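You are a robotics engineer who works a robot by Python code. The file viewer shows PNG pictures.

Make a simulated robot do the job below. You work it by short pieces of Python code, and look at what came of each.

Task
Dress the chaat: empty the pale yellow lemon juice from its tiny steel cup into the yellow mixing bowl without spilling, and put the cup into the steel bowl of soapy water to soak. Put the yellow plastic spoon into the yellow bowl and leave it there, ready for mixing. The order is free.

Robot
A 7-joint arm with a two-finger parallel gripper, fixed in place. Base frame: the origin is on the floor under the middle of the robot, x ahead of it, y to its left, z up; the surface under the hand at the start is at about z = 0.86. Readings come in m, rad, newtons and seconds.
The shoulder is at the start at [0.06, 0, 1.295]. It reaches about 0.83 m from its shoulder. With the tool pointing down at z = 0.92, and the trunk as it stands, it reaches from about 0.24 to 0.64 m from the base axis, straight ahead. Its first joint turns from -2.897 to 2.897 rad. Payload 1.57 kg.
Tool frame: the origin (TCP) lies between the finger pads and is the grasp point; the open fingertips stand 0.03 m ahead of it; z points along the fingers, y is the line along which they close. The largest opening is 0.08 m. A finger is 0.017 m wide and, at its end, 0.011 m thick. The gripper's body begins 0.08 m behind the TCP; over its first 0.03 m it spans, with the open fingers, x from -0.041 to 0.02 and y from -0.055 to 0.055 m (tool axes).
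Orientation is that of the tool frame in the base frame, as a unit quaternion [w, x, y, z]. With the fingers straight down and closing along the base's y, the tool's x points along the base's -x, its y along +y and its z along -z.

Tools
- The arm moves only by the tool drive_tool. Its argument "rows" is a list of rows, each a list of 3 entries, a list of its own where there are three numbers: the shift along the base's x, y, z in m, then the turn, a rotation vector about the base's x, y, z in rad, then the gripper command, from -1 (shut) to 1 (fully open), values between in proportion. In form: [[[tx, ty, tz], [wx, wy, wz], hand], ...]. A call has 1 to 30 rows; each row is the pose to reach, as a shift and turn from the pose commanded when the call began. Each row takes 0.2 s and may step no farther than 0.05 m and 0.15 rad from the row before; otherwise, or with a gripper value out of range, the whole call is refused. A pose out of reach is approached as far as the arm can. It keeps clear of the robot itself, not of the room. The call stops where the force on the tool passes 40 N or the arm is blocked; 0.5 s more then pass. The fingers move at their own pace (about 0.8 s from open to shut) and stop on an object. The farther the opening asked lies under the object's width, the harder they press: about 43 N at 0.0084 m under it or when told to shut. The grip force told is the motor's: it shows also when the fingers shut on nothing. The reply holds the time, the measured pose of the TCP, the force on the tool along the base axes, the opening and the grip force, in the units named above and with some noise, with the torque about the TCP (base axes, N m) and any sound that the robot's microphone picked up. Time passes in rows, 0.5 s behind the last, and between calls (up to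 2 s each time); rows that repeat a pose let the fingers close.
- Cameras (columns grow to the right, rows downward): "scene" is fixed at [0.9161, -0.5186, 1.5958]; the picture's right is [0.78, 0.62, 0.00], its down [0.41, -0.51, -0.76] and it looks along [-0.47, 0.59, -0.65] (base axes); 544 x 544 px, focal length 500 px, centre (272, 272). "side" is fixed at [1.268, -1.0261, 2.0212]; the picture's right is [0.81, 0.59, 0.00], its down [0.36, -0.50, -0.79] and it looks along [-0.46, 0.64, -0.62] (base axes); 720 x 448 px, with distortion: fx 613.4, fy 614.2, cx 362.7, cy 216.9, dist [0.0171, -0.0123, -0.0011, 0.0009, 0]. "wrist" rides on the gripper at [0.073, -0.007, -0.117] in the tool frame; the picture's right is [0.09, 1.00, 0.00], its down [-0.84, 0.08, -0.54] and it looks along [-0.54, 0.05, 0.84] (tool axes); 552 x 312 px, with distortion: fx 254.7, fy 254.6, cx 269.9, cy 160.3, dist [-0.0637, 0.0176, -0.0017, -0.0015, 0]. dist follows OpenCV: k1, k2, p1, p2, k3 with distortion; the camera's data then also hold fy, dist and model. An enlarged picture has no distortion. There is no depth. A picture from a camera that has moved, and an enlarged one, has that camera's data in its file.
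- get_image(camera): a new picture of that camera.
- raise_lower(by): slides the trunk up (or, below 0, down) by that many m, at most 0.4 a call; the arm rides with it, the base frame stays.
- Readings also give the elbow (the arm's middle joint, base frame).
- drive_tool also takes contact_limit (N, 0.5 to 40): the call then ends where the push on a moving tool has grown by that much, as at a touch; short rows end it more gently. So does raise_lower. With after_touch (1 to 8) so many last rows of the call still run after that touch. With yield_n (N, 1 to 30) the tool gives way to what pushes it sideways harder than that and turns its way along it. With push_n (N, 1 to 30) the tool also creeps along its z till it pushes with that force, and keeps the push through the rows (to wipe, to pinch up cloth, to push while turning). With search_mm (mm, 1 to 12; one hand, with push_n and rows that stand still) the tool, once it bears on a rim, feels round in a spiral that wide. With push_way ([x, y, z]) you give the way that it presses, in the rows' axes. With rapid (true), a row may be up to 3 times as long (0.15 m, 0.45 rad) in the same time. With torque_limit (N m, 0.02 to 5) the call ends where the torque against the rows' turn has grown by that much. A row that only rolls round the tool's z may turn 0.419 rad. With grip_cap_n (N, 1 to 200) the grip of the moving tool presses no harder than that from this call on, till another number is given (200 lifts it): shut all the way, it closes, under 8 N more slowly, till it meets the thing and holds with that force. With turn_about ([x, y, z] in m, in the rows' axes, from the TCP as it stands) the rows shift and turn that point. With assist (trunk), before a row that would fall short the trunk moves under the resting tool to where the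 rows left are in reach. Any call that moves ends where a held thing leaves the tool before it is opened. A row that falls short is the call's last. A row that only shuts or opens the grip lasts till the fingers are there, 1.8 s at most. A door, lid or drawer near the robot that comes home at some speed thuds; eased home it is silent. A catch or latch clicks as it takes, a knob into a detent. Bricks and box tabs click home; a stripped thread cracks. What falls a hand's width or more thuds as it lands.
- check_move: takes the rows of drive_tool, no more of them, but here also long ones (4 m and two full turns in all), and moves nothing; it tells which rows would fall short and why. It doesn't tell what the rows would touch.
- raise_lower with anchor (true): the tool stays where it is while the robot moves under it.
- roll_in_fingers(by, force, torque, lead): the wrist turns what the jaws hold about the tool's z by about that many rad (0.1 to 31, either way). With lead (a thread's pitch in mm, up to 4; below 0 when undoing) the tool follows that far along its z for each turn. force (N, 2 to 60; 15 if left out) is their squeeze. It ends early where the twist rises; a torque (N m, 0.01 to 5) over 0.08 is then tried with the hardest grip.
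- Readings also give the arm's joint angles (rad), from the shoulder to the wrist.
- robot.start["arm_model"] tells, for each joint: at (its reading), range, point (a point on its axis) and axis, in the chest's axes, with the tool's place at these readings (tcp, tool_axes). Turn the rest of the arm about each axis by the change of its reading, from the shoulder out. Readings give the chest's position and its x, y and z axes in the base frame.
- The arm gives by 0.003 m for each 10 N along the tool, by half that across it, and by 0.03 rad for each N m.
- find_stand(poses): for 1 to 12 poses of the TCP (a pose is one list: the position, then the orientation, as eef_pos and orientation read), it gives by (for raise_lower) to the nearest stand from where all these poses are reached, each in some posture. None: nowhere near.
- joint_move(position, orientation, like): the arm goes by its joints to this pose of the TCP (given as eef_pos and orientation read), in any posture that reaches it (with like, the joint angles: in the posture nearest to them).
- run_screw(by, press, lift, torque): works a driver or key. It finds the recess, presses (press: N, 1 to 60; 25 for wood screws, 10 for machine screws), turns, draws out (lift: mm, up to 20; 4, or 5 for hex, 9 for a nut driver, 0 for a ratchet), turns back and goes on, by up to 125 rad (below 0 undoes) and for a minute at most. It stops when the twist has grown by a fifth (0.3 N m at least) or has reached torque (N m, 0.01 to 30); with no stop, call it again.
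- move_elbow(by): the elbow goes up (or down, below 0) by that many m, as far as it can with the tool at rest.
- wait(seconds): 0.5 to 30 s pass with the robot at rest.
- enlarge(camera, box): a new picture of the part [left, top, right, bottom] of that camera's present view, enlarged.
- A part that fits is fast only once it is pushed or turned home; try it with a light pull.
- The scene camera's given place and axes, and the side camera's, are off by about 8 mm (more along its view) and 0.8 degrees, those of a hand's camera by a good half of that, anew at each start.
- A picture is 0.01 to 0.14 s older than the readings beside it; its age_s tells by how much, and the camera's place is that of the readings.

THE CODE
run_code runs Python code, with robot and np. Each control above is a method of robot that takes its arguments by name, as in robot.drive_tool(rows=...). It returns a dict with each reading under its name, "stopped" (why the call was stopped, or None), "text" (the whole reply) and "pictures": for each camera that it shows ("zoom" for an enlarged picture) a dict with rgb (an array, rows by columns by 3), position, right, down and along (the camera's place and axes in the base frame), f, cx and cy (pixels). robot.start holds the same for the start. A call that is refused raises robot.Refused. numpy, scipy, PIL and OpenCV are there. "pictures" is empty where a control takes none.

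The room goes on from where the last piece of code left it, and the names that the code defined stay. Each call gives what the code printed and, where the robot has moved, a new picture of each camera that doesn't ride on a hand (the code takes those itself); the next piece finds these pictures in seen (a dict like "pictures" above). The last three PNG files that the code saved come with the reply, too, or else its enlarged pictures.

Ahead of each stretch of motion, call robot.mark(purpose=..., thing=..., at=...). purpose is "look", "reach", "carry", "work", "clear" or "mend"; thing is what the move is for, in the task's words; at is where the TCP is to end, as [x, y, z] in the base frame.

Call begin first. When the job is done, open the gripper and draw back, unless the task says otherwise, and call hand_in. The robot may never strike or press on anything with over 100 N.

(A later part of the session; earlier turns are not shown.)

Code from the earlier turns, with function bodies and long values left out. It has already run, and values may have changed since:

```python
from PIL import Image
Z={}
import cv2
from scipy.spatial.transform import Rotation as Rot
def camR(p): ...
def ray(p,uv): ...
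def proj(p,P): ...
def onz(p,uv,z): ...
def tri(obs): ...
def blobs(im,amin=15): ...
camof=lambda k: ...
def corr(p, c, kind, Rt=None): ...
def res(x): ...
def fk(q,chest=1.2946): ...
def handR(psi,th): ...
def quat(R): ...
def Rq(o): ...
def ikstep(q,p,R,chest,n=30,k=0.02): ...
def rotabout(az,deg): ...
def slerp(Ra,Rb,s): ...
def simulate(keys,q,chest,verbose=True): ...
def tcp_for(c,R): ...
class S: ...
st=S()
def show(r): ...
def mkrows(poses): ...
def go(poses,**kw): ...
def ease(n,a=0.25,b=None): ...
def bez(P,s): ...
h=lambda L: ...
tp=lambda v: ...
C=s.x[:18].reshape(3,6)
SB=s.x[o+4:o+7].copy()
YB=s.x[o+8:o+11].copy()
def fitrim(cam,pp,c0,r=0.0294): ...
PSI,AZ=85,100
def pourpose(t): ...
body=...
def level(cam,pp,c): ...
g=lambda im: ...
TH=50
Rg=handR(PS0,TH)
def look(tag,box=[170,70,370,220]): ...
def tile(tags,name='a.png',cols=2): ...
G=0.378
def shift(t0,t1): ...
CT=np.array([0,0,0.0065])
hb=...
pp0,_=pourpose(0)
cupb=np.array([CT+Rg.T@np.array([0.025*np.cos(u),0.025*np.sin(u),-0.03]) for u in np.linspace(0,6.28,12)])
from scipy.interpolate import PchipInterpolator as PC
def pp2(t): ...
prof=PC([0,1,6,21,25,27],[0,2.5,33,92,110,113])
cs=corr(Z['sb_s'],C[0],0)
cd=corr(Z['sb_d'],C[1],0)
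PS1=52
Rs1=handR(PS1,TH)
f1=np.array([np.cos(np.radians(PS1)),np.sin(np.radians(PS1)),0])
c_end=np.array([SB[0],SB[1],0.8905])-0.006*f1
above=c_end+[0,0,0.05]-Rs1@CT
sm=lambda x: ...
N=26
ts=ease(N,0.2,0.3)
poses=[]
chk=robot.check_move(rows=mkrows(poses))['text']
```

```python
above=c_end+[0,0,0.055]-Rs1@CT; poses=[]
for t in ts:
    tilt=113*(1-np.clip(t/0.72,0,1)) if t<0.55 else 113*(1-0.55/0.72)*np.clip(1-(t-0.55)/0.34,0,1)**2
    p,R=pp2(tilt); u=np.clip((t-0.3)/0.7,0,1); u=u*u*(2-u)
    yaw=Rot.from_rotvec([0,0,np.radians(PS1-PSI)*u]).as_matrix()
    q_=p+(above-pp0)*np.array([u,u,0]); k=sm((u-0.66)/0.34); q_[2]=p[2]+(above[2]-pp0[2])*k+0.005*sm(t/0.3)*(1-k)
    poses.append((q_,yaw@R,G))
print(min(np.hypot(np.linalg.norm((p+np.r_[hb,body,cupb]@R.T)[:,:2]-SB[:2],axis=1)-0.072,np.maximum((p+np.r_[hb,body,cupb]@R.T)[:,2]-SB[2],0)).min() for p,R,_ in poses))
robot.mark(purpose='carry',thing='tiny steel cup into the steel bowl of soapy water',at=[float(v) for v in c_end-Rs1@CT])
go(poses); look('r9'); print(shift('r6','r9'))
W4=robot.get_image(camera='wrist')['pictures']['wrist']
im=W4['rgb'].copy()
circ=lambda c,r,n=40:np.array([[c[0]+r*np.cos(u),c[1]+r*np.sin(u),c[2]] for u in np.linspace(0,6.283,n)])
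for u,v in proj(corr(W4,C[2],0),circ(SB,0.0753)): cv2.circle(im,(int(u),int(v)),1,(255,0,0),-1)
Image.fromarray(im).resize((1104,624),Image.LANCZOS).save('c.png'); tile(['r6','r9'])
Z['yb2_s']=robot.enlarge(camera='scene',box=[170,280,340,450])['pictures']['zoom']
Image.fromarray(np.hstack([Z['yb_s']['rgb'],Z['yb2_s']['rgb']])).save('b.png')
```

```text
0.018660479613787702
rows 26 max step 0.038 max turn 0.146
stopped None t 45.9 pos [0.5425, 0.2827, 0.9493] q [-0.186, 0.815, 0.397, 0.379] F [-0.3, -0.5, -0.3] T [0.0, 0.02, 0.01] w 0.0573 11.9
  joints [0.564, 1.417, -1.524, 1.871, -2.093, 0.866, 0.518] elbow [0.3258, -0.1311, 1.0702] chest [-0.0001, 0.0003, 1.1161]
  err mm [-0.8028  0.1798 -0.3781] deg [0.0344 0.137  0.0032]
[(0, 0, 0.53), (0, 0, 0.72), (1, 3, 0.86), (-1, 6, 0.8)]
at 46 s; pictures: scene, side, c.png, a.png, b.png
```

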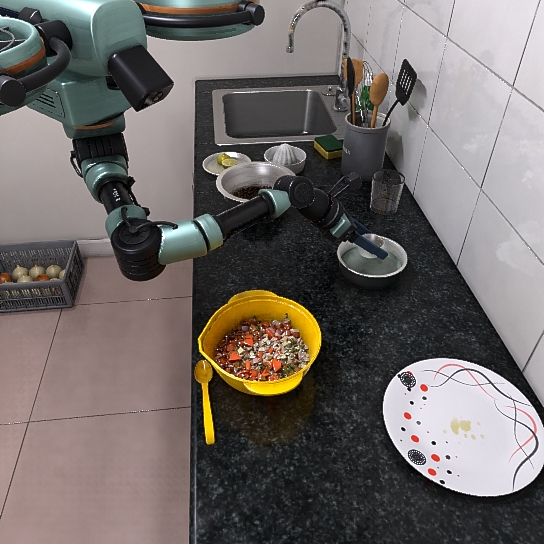

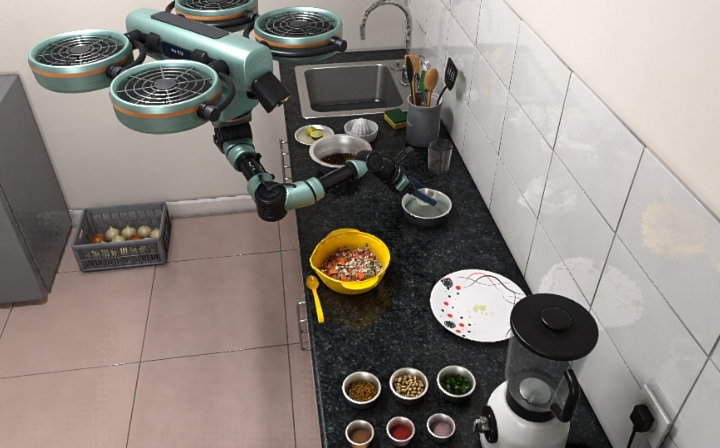

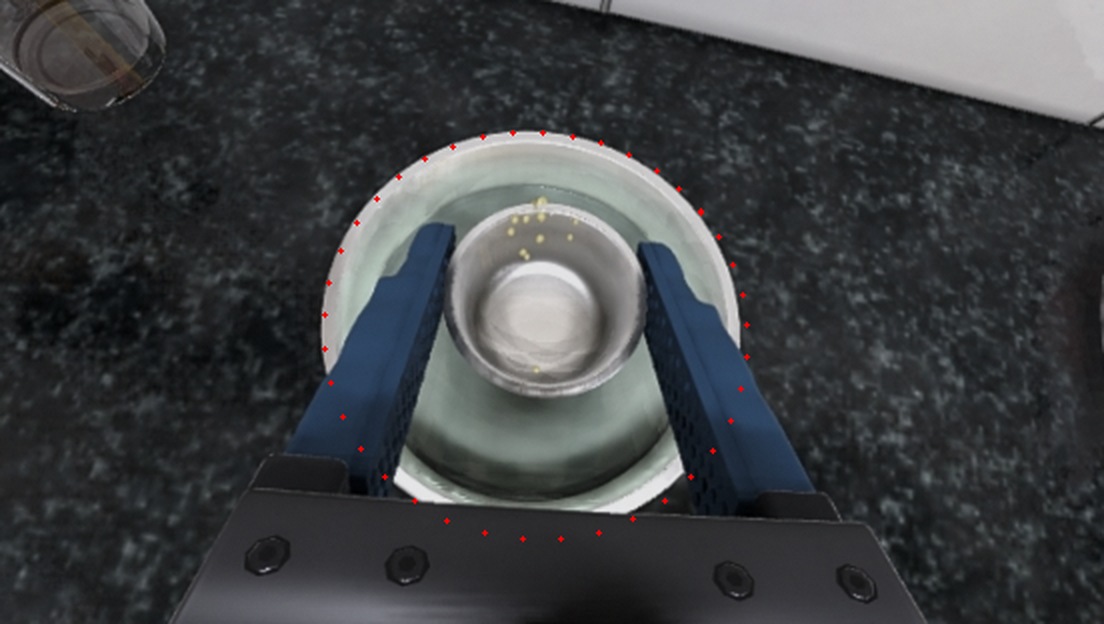

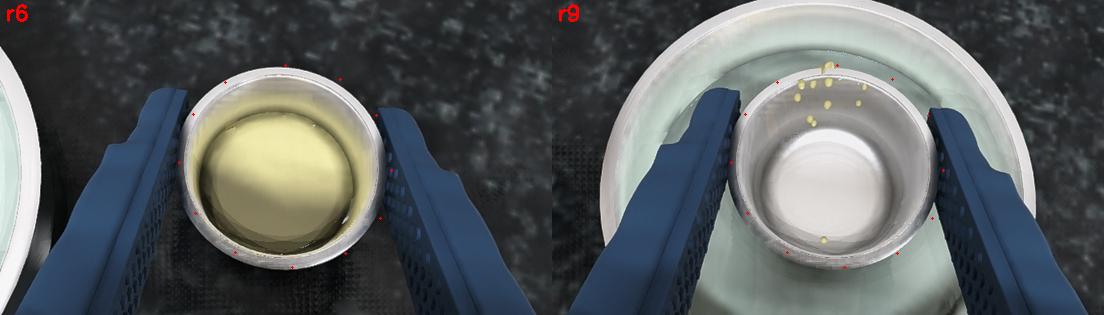

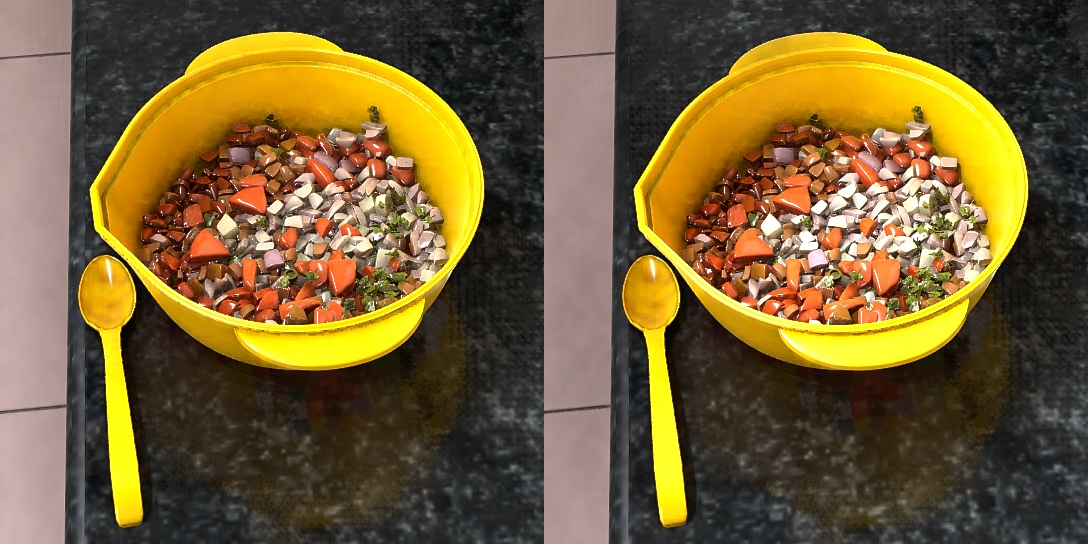

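```python
a=st.p.copy(); tgt=c_end-Rs1@CT+[0,0,0.0005]
robot.mark(purpose='carry',thing='tiny steel cup into the steel bowl of soapy water',at=[float(v) for v in tgt])
r=go([(a+(tgt-a)*t,Rs1,G) for t in ease(12,0.1,0.3)],contact_limit=3)
look('s0',[150,50,390,260]); 
Z['s0_s']=robot.enlarge(camera='scene',box=[312,195,422,305])['pictures']['zoom']
Image.fromarray(Z['s0_w']['rgb']).resize((1104,630),Image.LANCZOS).save('a.png')
Image.fromarray(Z['s0_s']['rgb']).resize((816,816),Image.LANCZOS).save('b.png')
```

```text
rows 12 max step 0.0057 max turn 0.0
stopped None t 48.6 pos [0.5432, 0.2827, 0.8957] q [-0.186, 0.815, 0.397, 0.38] F [-0.4, -0.2, 2.5] T [0.05, -0.02, -0.01] w 0.0573 11.6
  joints [0.572, 1.314, -1.609, 1.84, -2.213, 0.799, 0.515] elbow [0.3213, -0.1309, 1.0373] chest [-0.0003, 0.0002, 1.1162]
  err mm [-0.1028  0.1798  0.5219] deg [ 0.0799  0.0437 -0.0181]
at 49 s; pictures: scene, side, a.png, b.png
```

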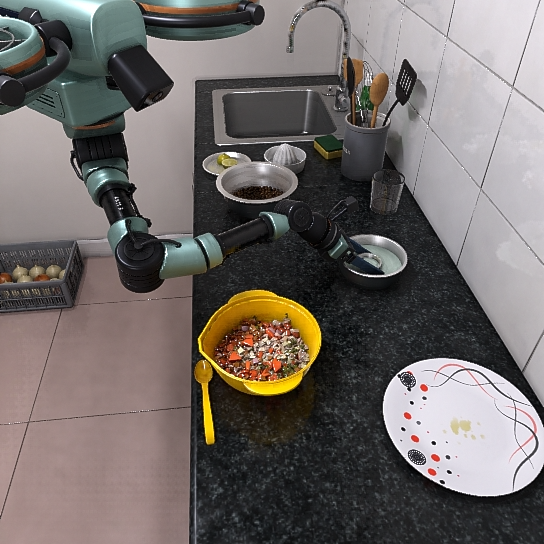

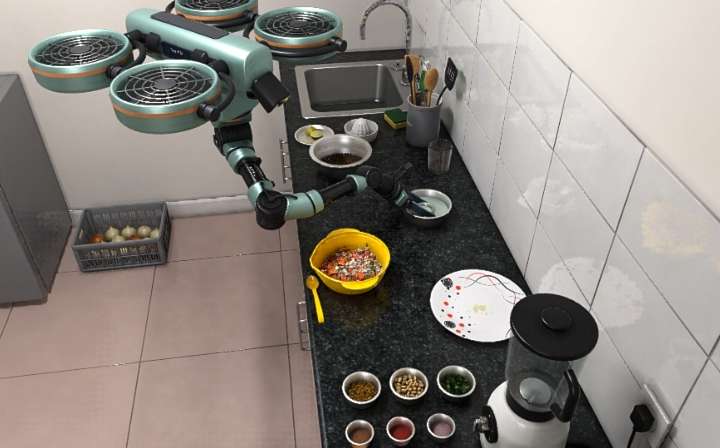

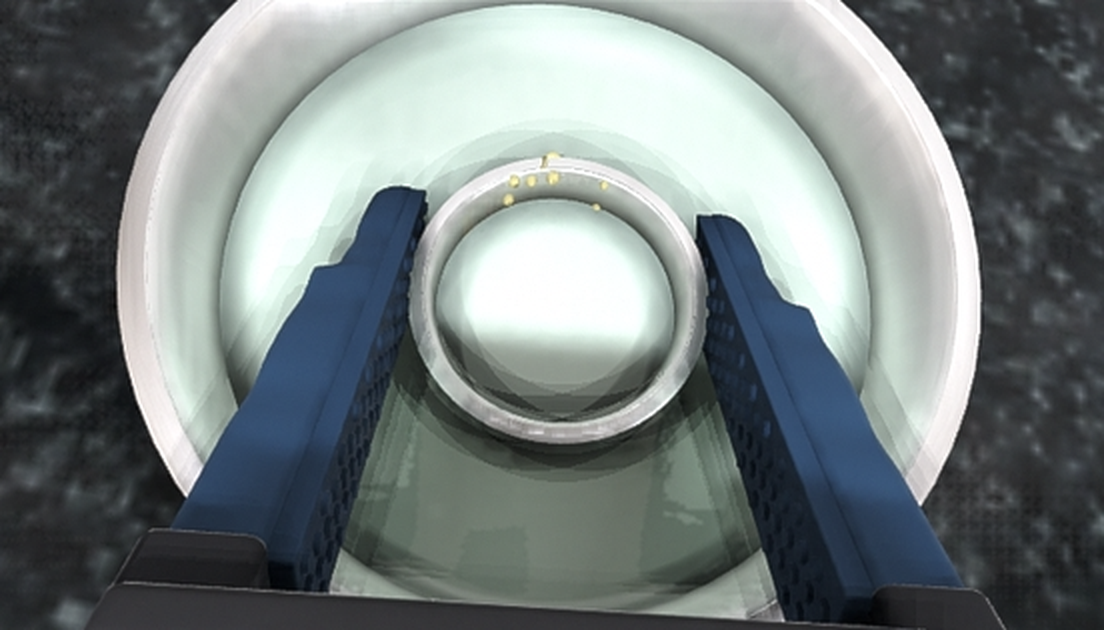

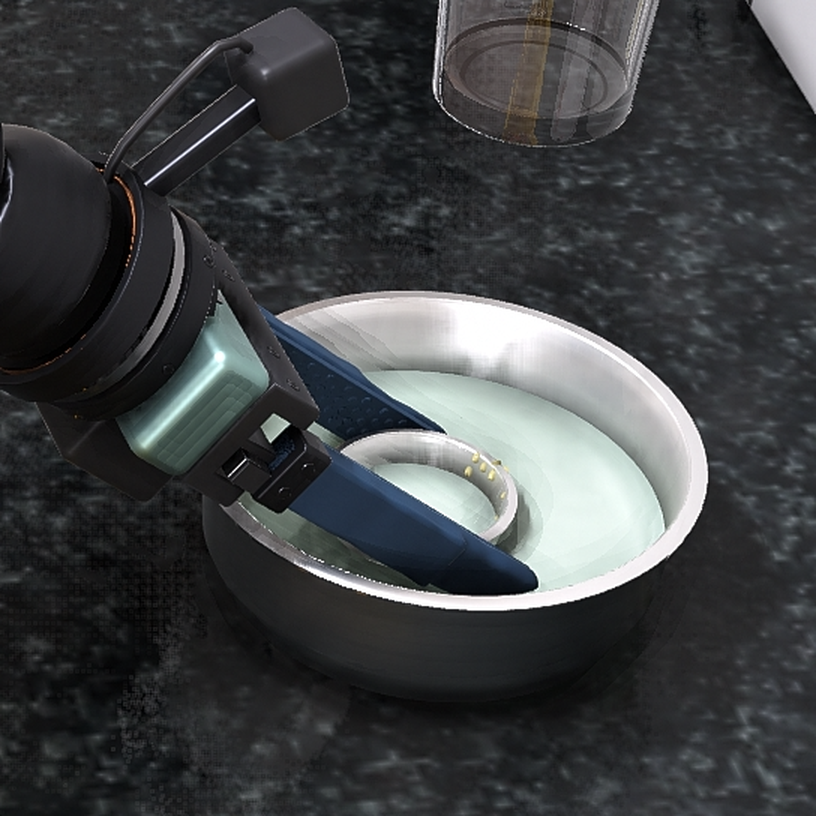

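```python
Z['sp_s']=robot.enlarge(camera='scene',box=[160,350,260,450])['pictures']['zoom']
Z['sp_d']=robot.enlarge(camera='side',box=[275,265,355,330])['pictures']['zoom']
Image.fromarray(Z['sp_s']['rgb']).resize((1088,1088),Image.LANCZOS).save('a.png')
Image.fromarray(Z['sp_d']['rgb']).resize((1440,900),Image.LANCZOS).save('b.png')
```

```text
at 49 s; pictures: a.png, b.png
```

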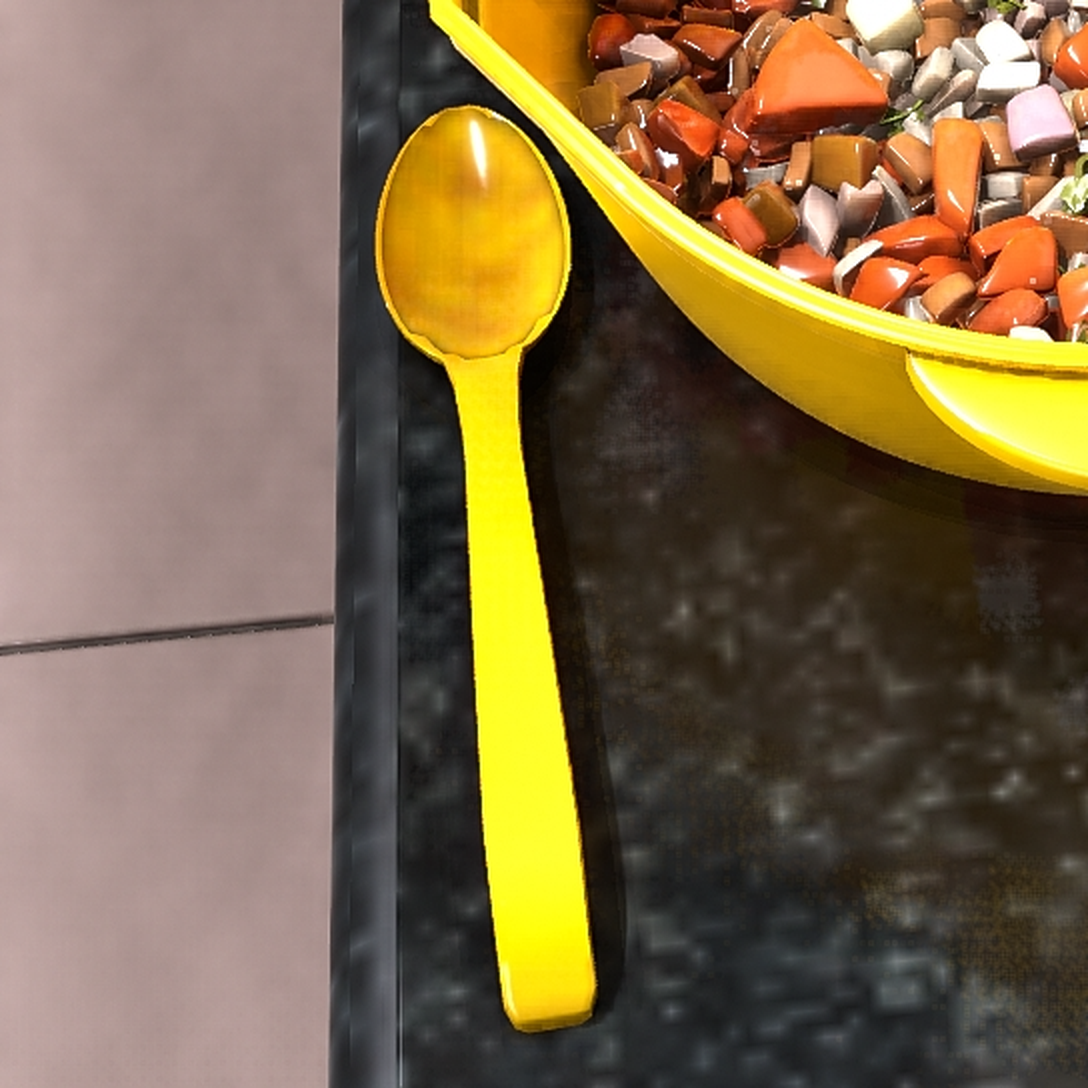

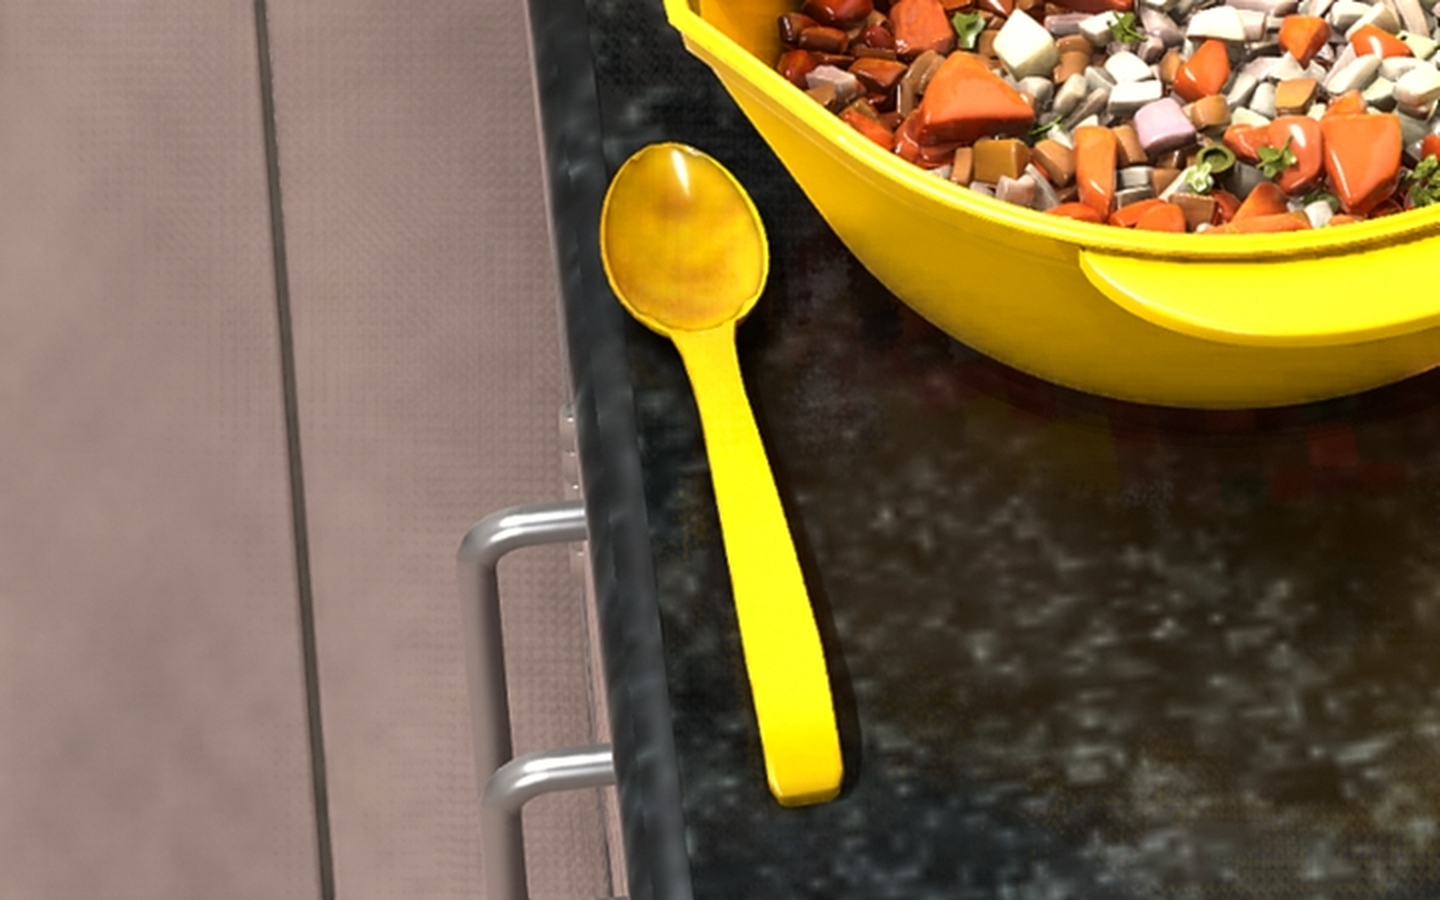

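```python
cs=corr(Z['sp_s'],C[0],0); cd=corr(Z['sp_d'],C[1],0); cw0=corr(Z['yb_w'],C[2],0)
H=lambda u,v:(u/2-0.25,v/2-0.25)
for z in (0.864,0.87):
    print(z,'tip',onz(cs,H(470,106),z),onz(cd,H(666,143),z),'neck',onz(cs,H(484,358),z),onz(cd,H(702,331),z),'end',onz(cs,H(553,1018),z),onz(cd,H(808,795),z))
    for v,(l,r_) in ((450,(465,522)),(600,(471,545)),(750,(480,568)),(900,(490,587))):
        A,B=onz(cs,H(l,v),z),onz(cs,H(r_,v),z); print('   ',(A+B)/2,np.linalg.norm(A-B))
print(tri([(cs,H(470,106)),(cd,H(666,143))]),tri([(cs,H(553,1018)),(cd,H(808,795)),(cw0,(101,161))]))
# handle edge in the first wrist picture
for uv in ((110,146),(130,119),(150,96),(163,81)): print([onz(cw0,uv,z)[:2] for z in (0.864,0.875)])
print('spout',tri([(corr(Z['yb_s'],C[0],0),(93,228)),(corr(Z['yb_d'],C[1],0),(216,194)),(cw0,(168,57))]))
```

```text
0.864 tip [ 0.4402 -0.1235  0.864 ] [ 0.4399 -0.1228  0.864 ] neck [ 0.4789 -0.1594  0.864 ] [ 0.4789 -0.1586  0.864 ] end [ 0.5695 -0.2375  0.864 ] [ 0.5702 -0.2382  0.864 ]
    [ 0.4927 -0.1714  0.864 ] 0.009093380426133104
    [ 0.5142 -0.1901  0.864 ] 0.011515074255430703
    [ 0.5349 -0.2079  0.864 ] 0.013364914644423291
    [ 0.5544 -0.2249  0.864 ] 0.014386426007384035
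0.87 tip [ 0.4441 -0.1267  0.87  ] [ 0.4441 -0.1274  0.87  ] neck [ 0.4824 -0.1624  0.87  ] [ 0.483  -0.1631  0.87  ] end [ 0.5723 -0.2398  0.87  ] [ 0.5738 -0.2423  0.87  ]
    [ 0.4961 -0.1742  0.87  ] 0.009017736074246772
    [ 0.5175 -0.1928  0.87  ] 0.011419284759318688
    [ 0.538  -0.2104  0.87  ] 0.01325373703401679
    [ 0.5573 -0.2273  0.87  ] 0.014266750834863753
(array([ 0.442 , -0.125 ,  0.8669]), [0.0001, 0.0001]) (array([ 0.5687, -0.2365,  0.8616]), [0.0003, 0.0001, 0.0003])
[array([ 0.5548, -0.226 ]), array([ 0.5524, -0.2223])]
[array([ 0.531 , -0.2065]), array([ 0.529 , -0.2031])]
[array([ 0.5112, -0.1881]), array([ 0.5096, -0.1851])]
[array([ 0.4987, -0.1765]), array([ 0.4973, -0.1736])]
spout (array([ 0.4724, -0.1541,  0.9379]), [0.0021, 0.0008, 0.0016])
at 49 s; pictures: none, as the robot has not moved
```

```python
ys=corr(Z['yb_s'],C[0],0)
ear=np.array([onz(ys,uv,0.934) for uv in ((236,331),(245,348),(270,362),(320,370),(375,358),(412,333),(424,305))]); 
for e_ in ear: print(e_,np.linalg.norm(e_[:2]-YB[:2]).round(3),np.degrees(np.arctan2(*(e_[:2]-YB[:2])[::-1])).round())
SEND=np.array([0.5692,-0.2371,0.864]); STIP=np.array([0.442,-0.125,0.867]); hd=SEND-STIP; hd[2]=0; hd/=np.linalg.norm(hd); PS2=np.degrees(np.arctan2(hd[1],hd[0])); print(PS2)
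Rsp=handR(PS2,0); gp=SEND-0.052*hd; gp[2]=0.8915
presp=gp+[0,0,0.085]
a=st.p.copy()
robot.mark(purpose='clear',thing='tiny steel cup in the soapy water',at=[float(v) for v in a+[-0.01,-0.013,0.06]])
go([(a,Rs1,0.76)])
up=a+np.array([-0.01,-0.013,0.06])
go([(a+(up-a)*t,Rs1,0.76) for t in ease(5,0.6,0.0)][:5]) if False else None
ctrl=[a,a+[-0.008,-0.01,0.10],a+[0.0,-0.06,0.15],np.array([0.58,0.0,1.06]),presp+[0.01,0.0,0.07],presp]
ts=ease(24,0.25,0.3); poses=[]
for t in ts:
    k=sm((t-0.12)/0.8); poses.append((bez(ctrl,t),handR(PS1+(PS2-PS1)*k,TH*(1-k)),0.76 if t<0.25 else -0.2))
for p,R,g_ in poses[::2]:
    B=p+body@R.T; print(p,B[:,2].min().round(3),g_)
chk=robot.check_move(rows=mkrows(poses))['text']; print(chk)
if chk=='every row is in reach':
    robot.mark(purpose='reach',thing='yellow plastic spoon',at=[float(v) for v in gp])
    go(poses)
    W5=robot.get_image(camera='wrist')['pictures']['wrist']
    Image.fromarray(W5['rgb']).resize((1104,624),Image.LANCZOS).save('c.png')
    Z['s1_s']=robot.enlarge(camera='scene',box=[322,215,422,315])['pictures']['zoom']
    Image.fromarray(Z['s1_s']['rgb']).save('b.png')
```

```text
[ 0.5701 -0.1553  0.934 ] 0.103 -67.0
[ 0.5803 -0.1602  0.934 ] 0.112 -64.0
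[ 0.5953 -0.1588  0.934 ] 0.118 -57.0
[ 0.6172 -0.1472  0.934 ] 0.123 -45.0
[ 0.6338 -0.1248  0.934 ] 0.122 -32.0
[ 0.6391 -0.1014  0.934 ] 0.116 -21.0
[ 0.6336 -0.0837  0.934 ] 0.106 -13.0
-41.38938266312714
rows 1 max step 0 max turn 0
stopped None t 49.2 pos [0.5442, 0.2829, 0.8951] q [-0.186, 0.815, 0.397, 0.38] F [0.3, -0.7, 0.2] T [0.01, -0.01, -0.03] w 0.0701 0.0
  joints [0.572, 1.312, -1.611, 1.84, -2.217, 0.799, 0.515] elbow [0.319, -0.132, 1.0401] chest [-0.0001, 0.0003, 1.1161]
  err mm [ 0.8972  0.3798 -0.0781] deg [ 0.0799  0.0437 -0.0181]
[0.5433 0.2825 0.8958] 0.87 0.76
[0.5422 0.2805 0.9104] 0.885 0.76
[0.5409 0.2695 0.9468] 0.921 0.76
[0.5427 0.2381 0.9854] 0.959 0.76
[0.547  0.1847 1.0135] 0.985 -0.2
[0.5515 0.1119 1.0314] 1.001 -0.2
[0.5536 0.0263 1.0395] 1.008 -0.2
[ 0.5515 -0.0616  1.0376] 1.007 -0.2
[ 0.5449 -0.1389  1.0252] 0.995 -0.2
[ 0.5364 -0.1877  1.0035] 0.974 -0.2
[ 0.5315 -0.2017  0.9841] 0.954 -0.2
[ 0.5302 -0.2027  0.9768] 0.947 -0.2
rows 24 max step 0.0444 max turn 0.198
every row is in reach
rows 24 max step 0.0444 max turn 0.198
Traceback (most recent call last):
  File "code31", line 22, in <module>
    go(poses)
    ~~^^^^^^^
  File "code11", line 18, in go
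    r=robot.drive_tool(rows=mkrows(poses),**kw); st.last=r
Refused: row 10 steps farther than a row can; nothing moved
at 49 s; pictures: scene, side
```

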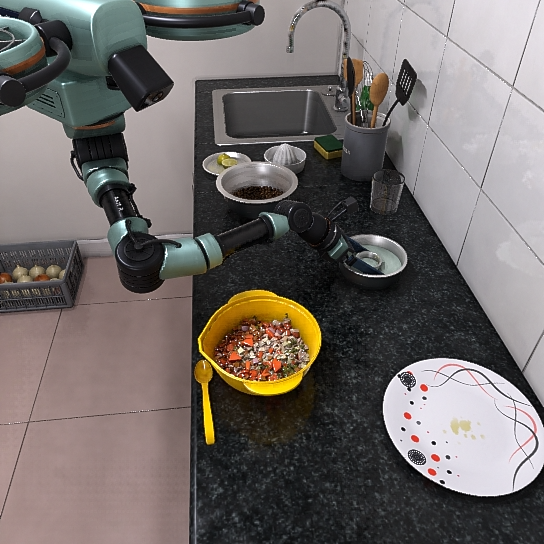

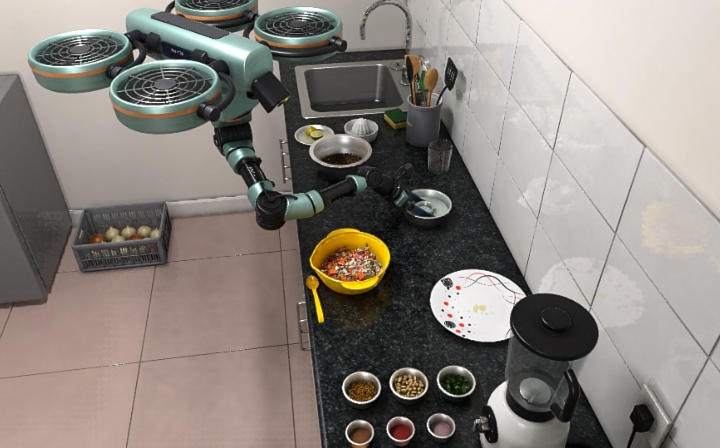

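```python
ts=ease(25,0.25,0.3); poses=[]
kk=np.r_[np.zeros(4),ease(20,0.25,0.25),1]
for t,k in zip(ts,kk):
    poses.append((bez(ctrl,t),handR(PS1+(PS2-PS1)*k,TH*(1-k)),0.76 if t<0.25 else -0.2))
for p,R,g_ in poses[:10]:
    B=p+body@R.T; print(p,B[:,2].min().round(3),g_)
chk=robot.check_move(rows=mkrows(poses))['text']; print(chk)
if chk=='every row is in reach':
    robot.mark(purpose='reach',thing='yellow plastic spoon',at=[float(v) for v in gp])
    go(poses)
    W5=robot.get_image(camera='wrist')['pictures']['wrist']
    Image.fromarray(W5['rgb']).resize((1104,624),Image.LANCZOS).save('c.png')
    Z['s1_s']=robot.enlarge(camera='scene',box=[322,215,422,315])['pictures']['zoom']
    Image.fromarray(Z['s1_s']['rgb']).save('b.png')
```

```text
[0.5433 0.2825 0.8958] 0.87 0.76
[0.543  0.282  0.8996] 0.874 0.76
[0.5423 0.2808 0.9088] 0.883 0.76
[0.5415 0.2777 0.9237] 0.898 0.76
[0.5409 0.2714 0.9426] 0.917 0.76
[0.5412 0.2602 0.9625] 0.936 0.76
[0.5422 0.2438 0.9806] 0.954 0.76
[0.544  0.2224 0.9961] 0.969 -0.2
[0.5461 0.1959 1.0092] 0.981 -0.2
[0.5485 0.1647 1.0199] 0.991 -0.2
rows 25 max step 0.0425 max turn 0.123
every row is in reach
rows 25 max step 0.0425 max turn 0.123
stopped None t 54.4 pos [0.53, -0.2031, 0.9764] q [-0.001, 0.936, -0.353, -0.001] F [0.8, 0.1, -0.3] T [-0.02, 0.03, -0.01] w 0.032 0.1
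  joints [1.045, 1.677, -1.443, 1.269, -1.504, 1.724, 0.956] elbow [0.2343, -0.2417, 1.1534] chest [0.0005, -0.0002, 1.1173]
  err mm [-0.1879 -0.381  -0.1   ] deg [0.1476 0.0667 0.0628]
at 54 s; pictures: scene, side, c.png, b.png
```

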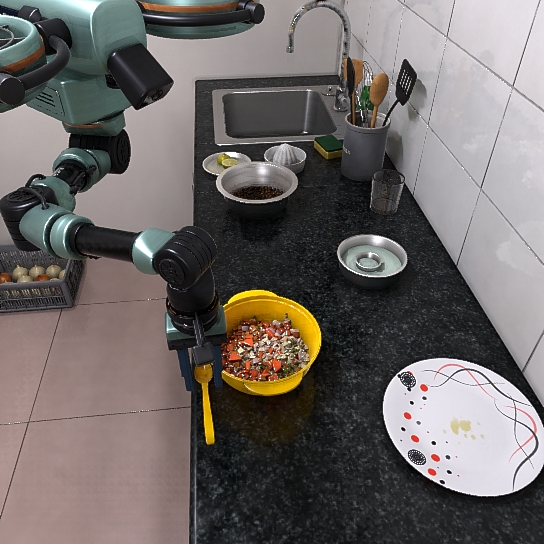

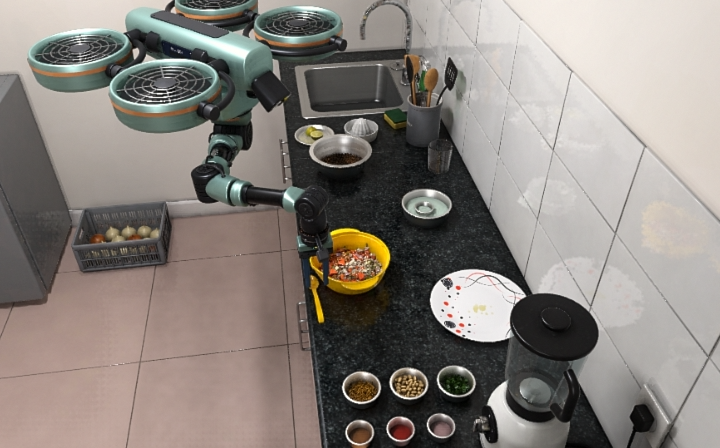

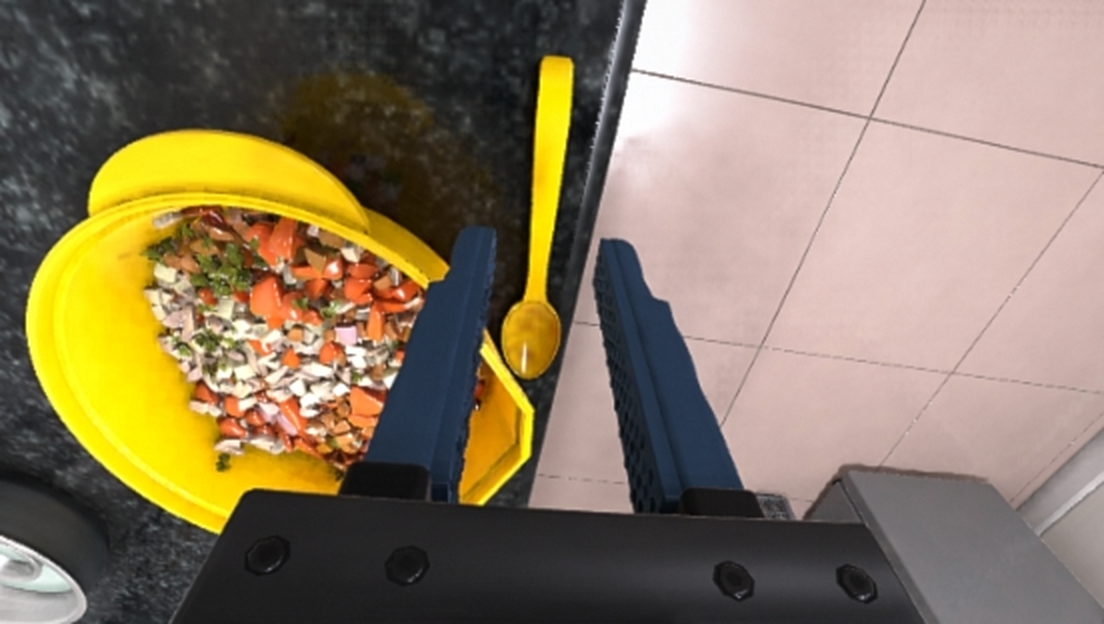

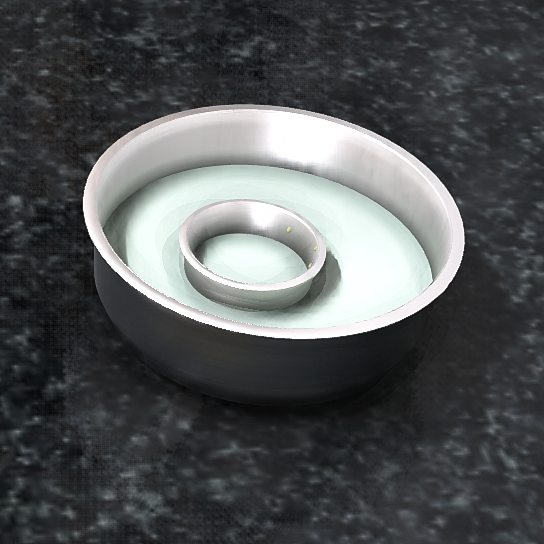

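```python
c5=corr(W5,C[2],0); nrm=np.array([-hd[1],hd[0],0])
im=W5['rgb'].astype(int); m=(im[...,0]>170)&(im[...,1]>130)&(im[...,2]<110)
for v in (32,45,60,75,90,110,130):
    xs=np.nonzero(m[v,255:300])[0]+255; l,r_=xs.min()-0.5,xs.max()+0.5
    A,B=onz(c5,(l,v),0.867),onz(c5,(r_,v),0.867); M=(A+B)/2
    print(v,M,'w',np.linalg.norm(A-B).round(4),'along',((M-gp)@hd).round(4),'lat',((M-gp)@nrm).round(4))
print('tip',tri([(c5,H(527,379)),(cs,H(470,106)),(cd,H(666,143))]),'neck',tri([(c5,H(535,301)),(cs,H(484,358)),(cd,H(702,331))]),'end',tri([(c5,H(557,57)),(cs,H(553,1018)),(cd,H(808,795))]))
for uv in ((370,213),(410,245),(450,283),(490,338),(533,405)):
    P=onz(c5,H(*uv),0.938); print('rim',P,'along',((P-gp)@hd).round(4),'lat',((P-gp)@nrm).round(4))
for nme,obs in (('onion',[(c5,H(346,335)),(ys,(274,258)),(corr(Z['yb_d'],C[1],0),(349,220))]),('tomato',[(c5,H(289,356)),(ys,(323,226)),(corr(Z['yb_d'],C[1],0),(385,197))]),('tom2',[(c5,H(332,352)),(ys,(289,238)),(corr(Z['yb_d'],C[1],0),(360,206))])):
    print(nme,tri(obs))
```

```text
32 [ 0.5669 -0.2335  0.867 ] w 0.0122 along 0.0479 lat 0.0012
45 [ 0.559  -0.2274  0.867 ] w 0.0133 along 0.038 lat 0.0005
60 [ 0.5499 -0.2195  0.867 ] w 0.0146 along 0.0259 lat 0.0004
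75 [ 0.5402 -0.2111  0.867 ] w 0.0141 along 0.0131 lat 0.0004
90 [ 0.53   -0.2022  0.867 ] w 0.0118 along -0.0005 lat 0.0003
110 [ 0.5153 -0.1895  0.867 ] w 0.0104 along -0.0199 lat 0.0001
130 [ 0.4994 -0.1756  0.867 ] w 0.0089 along -0.041 lat -0.0
tip (array([ 0.4431, -0.1264,  0.8688]), [0.0004, 0.0004, 0.0001]) neck (array([ 0.4808, -0.1606,  0.8667]), [0.0005, 0.0004, 0.0001]) end (array([ 0.568 , -0.2355,  0.8601]), [0.0007, 0.0006, 0.0001])
rim [ 0.5739 -0.1618  0.938 ] along 0.0058 lat 0.0596
rim [ 0.5579 -0.1645  0.938 ] along -0.0045 lat 0.047
rim [ 0.539  -0.1659  0.938 ] along -0.0178 lat 0.0335
rim [ 0.5123 -0.1625  0.938 ] along -0.04 lat 0.0184
rim [ 0.4755 -0.1556  0.938 ] along -0.0722 lat -0.0008
onion (array([ 0.5305, -0.0797,  0.8882]), [0.0004, 0.0003, 0.0003])
tomato (array([ 0.5389, -0.0471,  0.8908]), [0.001, 0.0009, 0.0003])
tom2 (array([ 0.5259, -0.0611,  0.8842]), [0.0014, 0.0005, 0.001])
at 54 s; pictures: none, as the robot has not moved
```

```python
a=st.p.copy(); gp2=gp+0.0004*nrm; gp2[2]=0.8922
robot.mark(purpose='reach',thing='yellow plastic spoon',at=[float(v) for v in gp2])
r=go([(a+(gp2-a)*t,Rsp,-0.25) for t in ease(9,0.3,0.6)])
GS=-0.79
if r['stopped'] is None and abs(r['contact_force'][2])<4:
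    r=go([(st.p,Rsp,GS)])
W6=robot.get_image(camera='wrist')['pictures']['wrist']
Image.fromarray(W6['rgb']).resize((1104,624),Image.LANCZOS).save('c.png')
Z['g2_s']=robot.enlarge(camera='scene',box=[160,350,260,450])['pictures']['zoom']
Image.fromarray(Z['g2_s']['rgb']).resize((816,816),Image.LANCZOS).save('b.png')
Image.fromarray(look('t0',[190,40,350,260])['rgb']).resize((1104,630),Image.LANCZOS).save('a.png')
```

```text
rows 9 max step 0.017 max turn 0
stopped None t 56.4 pos [0.5304, -0.2031, 0.8914] q [-0.001, 0.936, -0.353, -0.001] F [-0.3, 0.8, 0.1] T [-0.02, 0.05, -0.01] w 0.0301 0.1
  joints [1.065, 1.531, -1.525, 1.314, -1.618, 1.604, 0.97] elbow [0.2313, -0.249, 1.1091] chest [0.0005, -0.0002, 1.1173]
  err mm [-0.0523 -0.6811 -0.8   ] deg [0.1476 0.0667 0.0628]
rows 1 max step 0 max turn 0
stopped None t 57.2 pos [0.5302, -0.203, 0.8913] q [-0.001, 0.936, -0.353, -0.001] F [0.2, -0.3, 0.1] T [0.0, 0.0, 0.01] w 0.0118 14.5
  joints [1.063, 1.531, -1.525, 1.311, -1.618, 1.604, 0.969] elbow [0.2313, -0.249, 1.1091] chest [0.0005, -0.0002, 1.1173]
  err mm [-0.2523 -0.5811 -0.9   ] deg [0.1476 0.0667 0.0628]
at 57 s; pictures: scene, side, c.png, b.png, a.png
```

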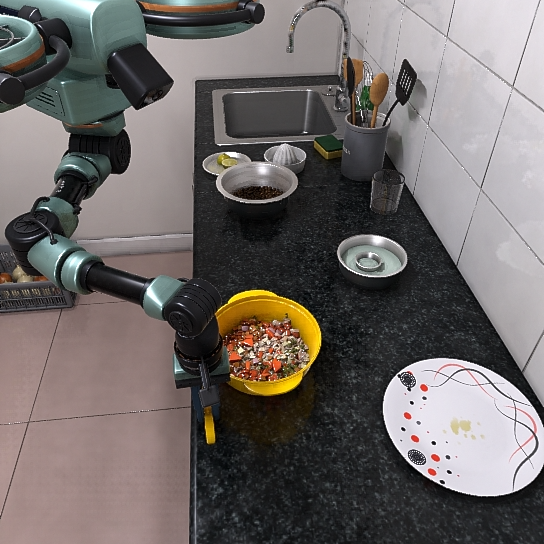

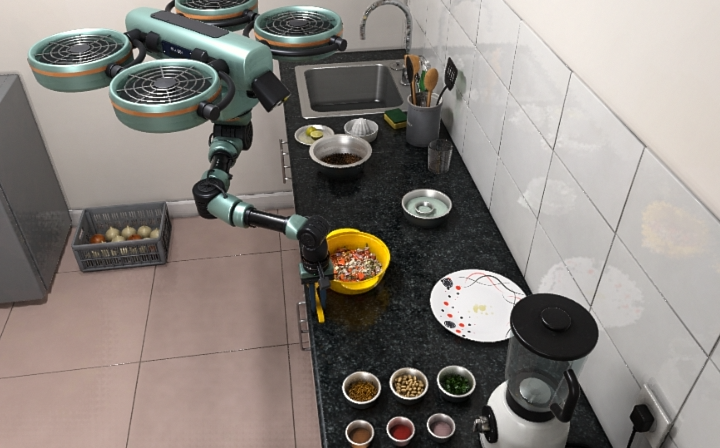

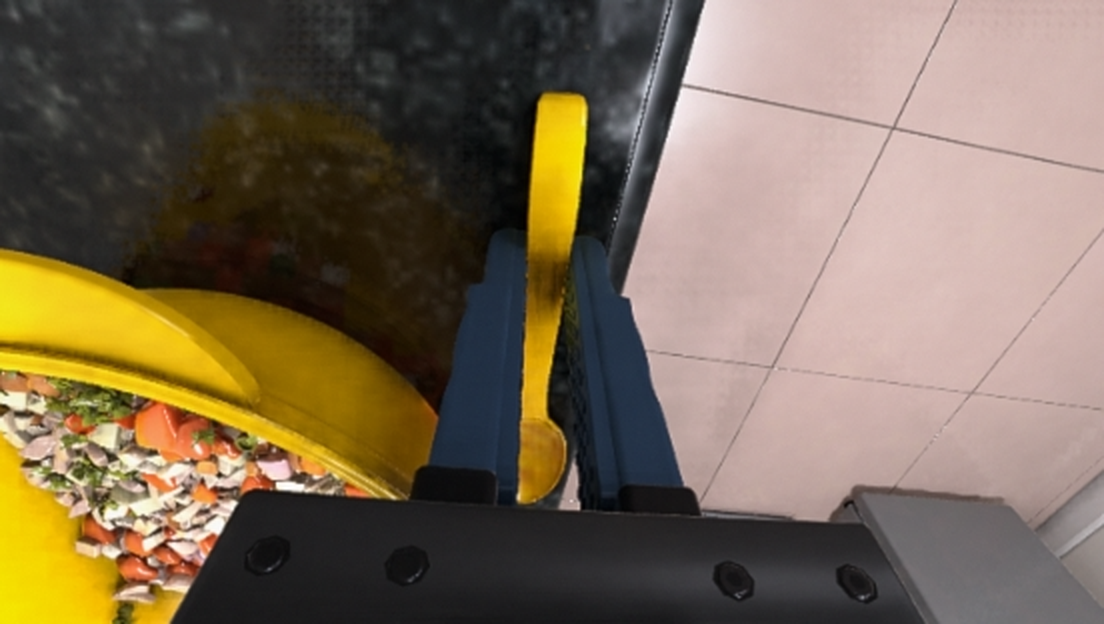

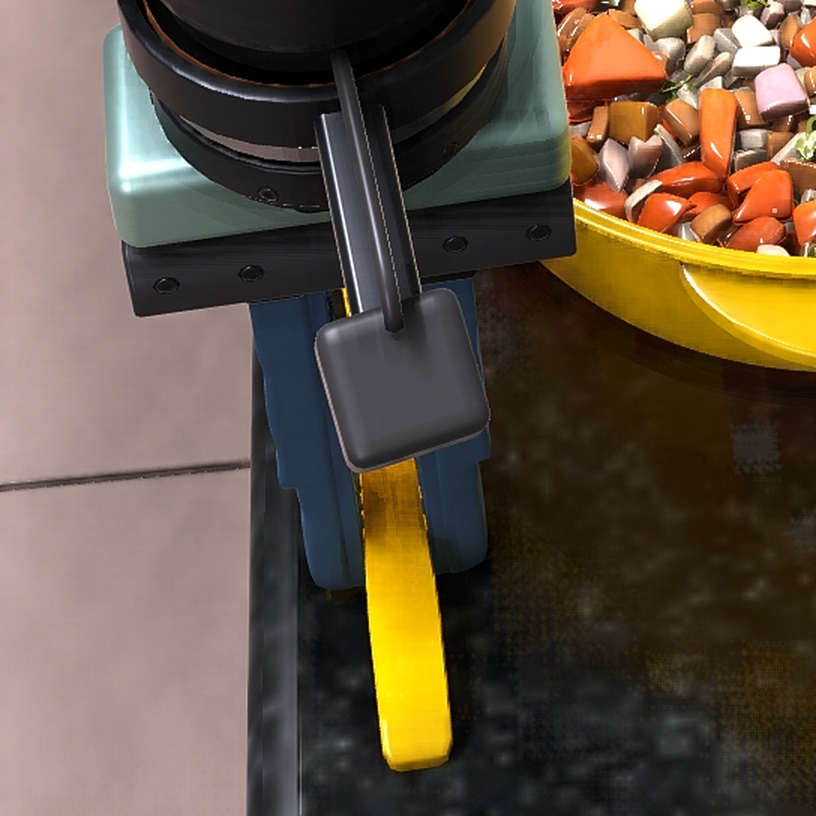

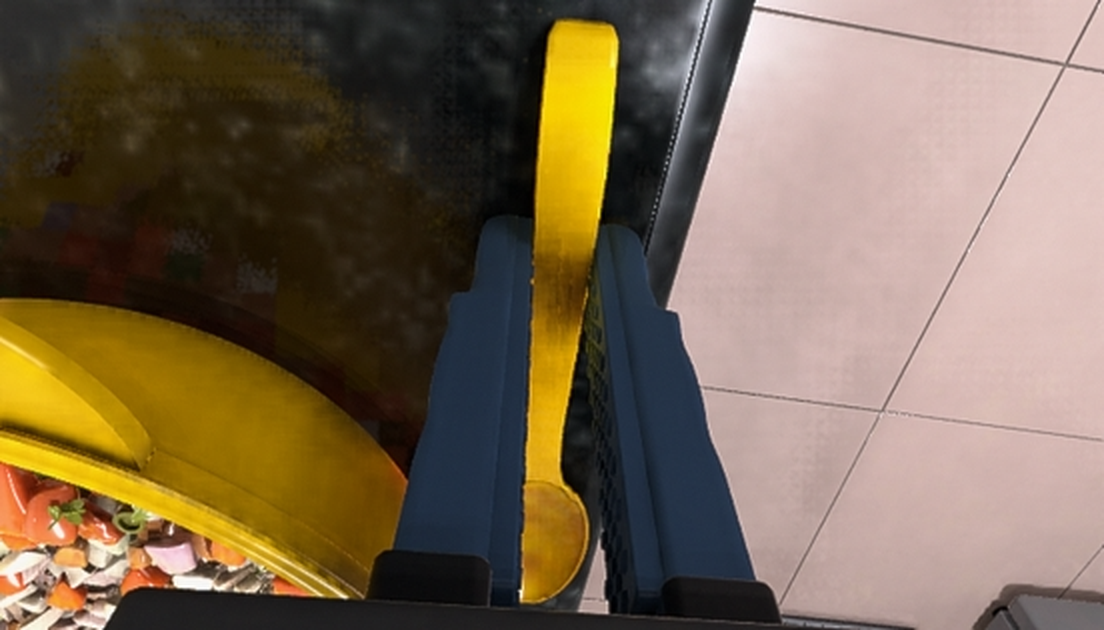

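```python
from scipy.interpolate import CubicSpline
spoon=np.array([[-0.117,0,0.022],[-0.108,0.012,0.023],[-0.108,-0.012,0.023],[-0.09,0.017,0.023],[-0.09,-0.017,0.023],[-0.09,0,0.031],[-0.105,0,0.029],[-0.075,0.014,0.024],[-0.075,-0.014,0.024],[-0.05,0,0.027],[-0.025,0,0.026],[0,0.022,0.03],[0,-0.022,0.03],[0,0.022,0.0],[0,-0.022,0.0],[0,0.022,-0.04],[0,-0.022,-0.04],[0.025,0,0.027],[0.04,0,0.028],[0.052,0,0.031]])
rimpts=[circ(YB,0.1025,120),circ(YB,0.097,120),circ([YB[0],YB[1],0.915],0.095,120),circ([YB[0],YB[1],0.89],0.085,120),ear]
rimpts.append(np.array([np.array([0.4724,-0.155,0.938])*(1-u)+np.array([0.545,-0.166,0.938])*u for u in np.linspace(0,1,12)]))
rimpts.append(np.array([np.array([0.4724,-0.155,0.938])*(1-u)+np.array([0.44,-0.115,0.938])*u for u in np.linspace(0,1,12)]))
rimpts.append(np.array([(ear[i]+ear[i+1])/2 for i in range(6)]))
RP=np.vstack(rimpts)
THS=22; Rf=handR(PS2,THS); tg=np.array([YB[0],YB[1],0.890])-0.010*hd; pf=tg-Rf@np.array([-0.09,0,0.031]); print(pf)
a=st.p.copy(); up=np.array([0,0,1.])
way=[(a,0),(a+0.02*hd+0.007*up-0.002*nrm,0),(a+0.065*hd+0.022*up-0.005*nrm,1),(a+0.092*hd+0.065*up+0.002*nrm,4),(a+0.085*hd+0.112*up+0.03*nrm,9),(pf+0.05*hd+0.062*up-0.022*nrm,15),(pf+0.008*hd+0.035*up-0.002*nrm,20),(pf+0.012*up,22)]
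Wp=np.array([np.r_[p,t] for p,t in way]); L=np.r_[0,np.cumsum(np.linalg.norm(np.diff(Wp[:,:3],axis=0),axis=1))]
sp=CubicSpline(L/L[-1],Wp,bc_type='natural')
poses=[(sp(t)[:3],handR(PS2,sp(t)[3]),GS) for t in ease(24,0.3,0.25)]
for p,R,_ in poses:
    B=p+spoon@R.T; D=np.linalg.norm(B[:,None]-RP[None],axis=2); print(p,D.min().round(3),D.min(1).argmin(),B[:,2].min().round(3))
print(robot.check_move(rows=mkrows(poses))['text'])
```

```text
[ 0.577  -0.1013  0.9525]
[ 0.5306 -0.2026  0.8923] 0.021 16 0.861
[ 0.532  -0.2041  0.893 ] 0.021 4 0.862
[ 0.5353 -0.2077  0.8949] 0.019 4 0.864
[ 0.5414 -0.2142  0.898 ] 0.017 4 0.867
[ 0.5504 -0.2238  0.9016] 0.018 4 0.87
[ 0.562  -0.2358  0.9058] 0.021 2 0.874
[ 0.5745 -0.2479  0.913 ] 0.026 2 0.881
[ 0.5857 -0.257   0.9259] 0.028 2 0.892
[ 0.595  -0.2616  0.9432] 0.027 2 0.908
[ 0.6027 -0.261   0.9623] 0.019 2 0.924
[ 0.6087 -0.2549  0.9808] 0.014 2 0.94
[ 0.6128 -0.2439  0.9969] 0.02 6 0.954
[ 0.6145 -0.2291  1.0089] 0.025 6 0.963
[ 0.6137 -0.2114  1.0161] 0.03 5 0.968
[ 0.6108 -0.1917  1.019 ] 0.036 5 0.968
[ 0.6061 -0.1712  1.0182] 0.042 9 0.965
[ 0.5999 -0.1509  1.0145] 0.044 9 0.959
[ 0.5928 -0.1319  1.008 ] 0.041 12 0.95
[ 0.586  -0.1166  0.9983] 0.032 11 0.937
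[ 0.5813 -0.1074  0.9862] 0.024 11 0.923
[ 0.5788 -0.1036  0.975 ] 0.02 11 0.91
[ 0.5775 -0.1019  0.9678] 0.014 17 0.902
[ 0.577  -0.1013  0.9649] 0.011 17 0.899
[ 0.577  -0.1013  0.9645] 0.011 17 0.898
rows 24 max step 0.0216 max turn 0.032
every row is in reach
at 57 s; pictures: scene, side
```

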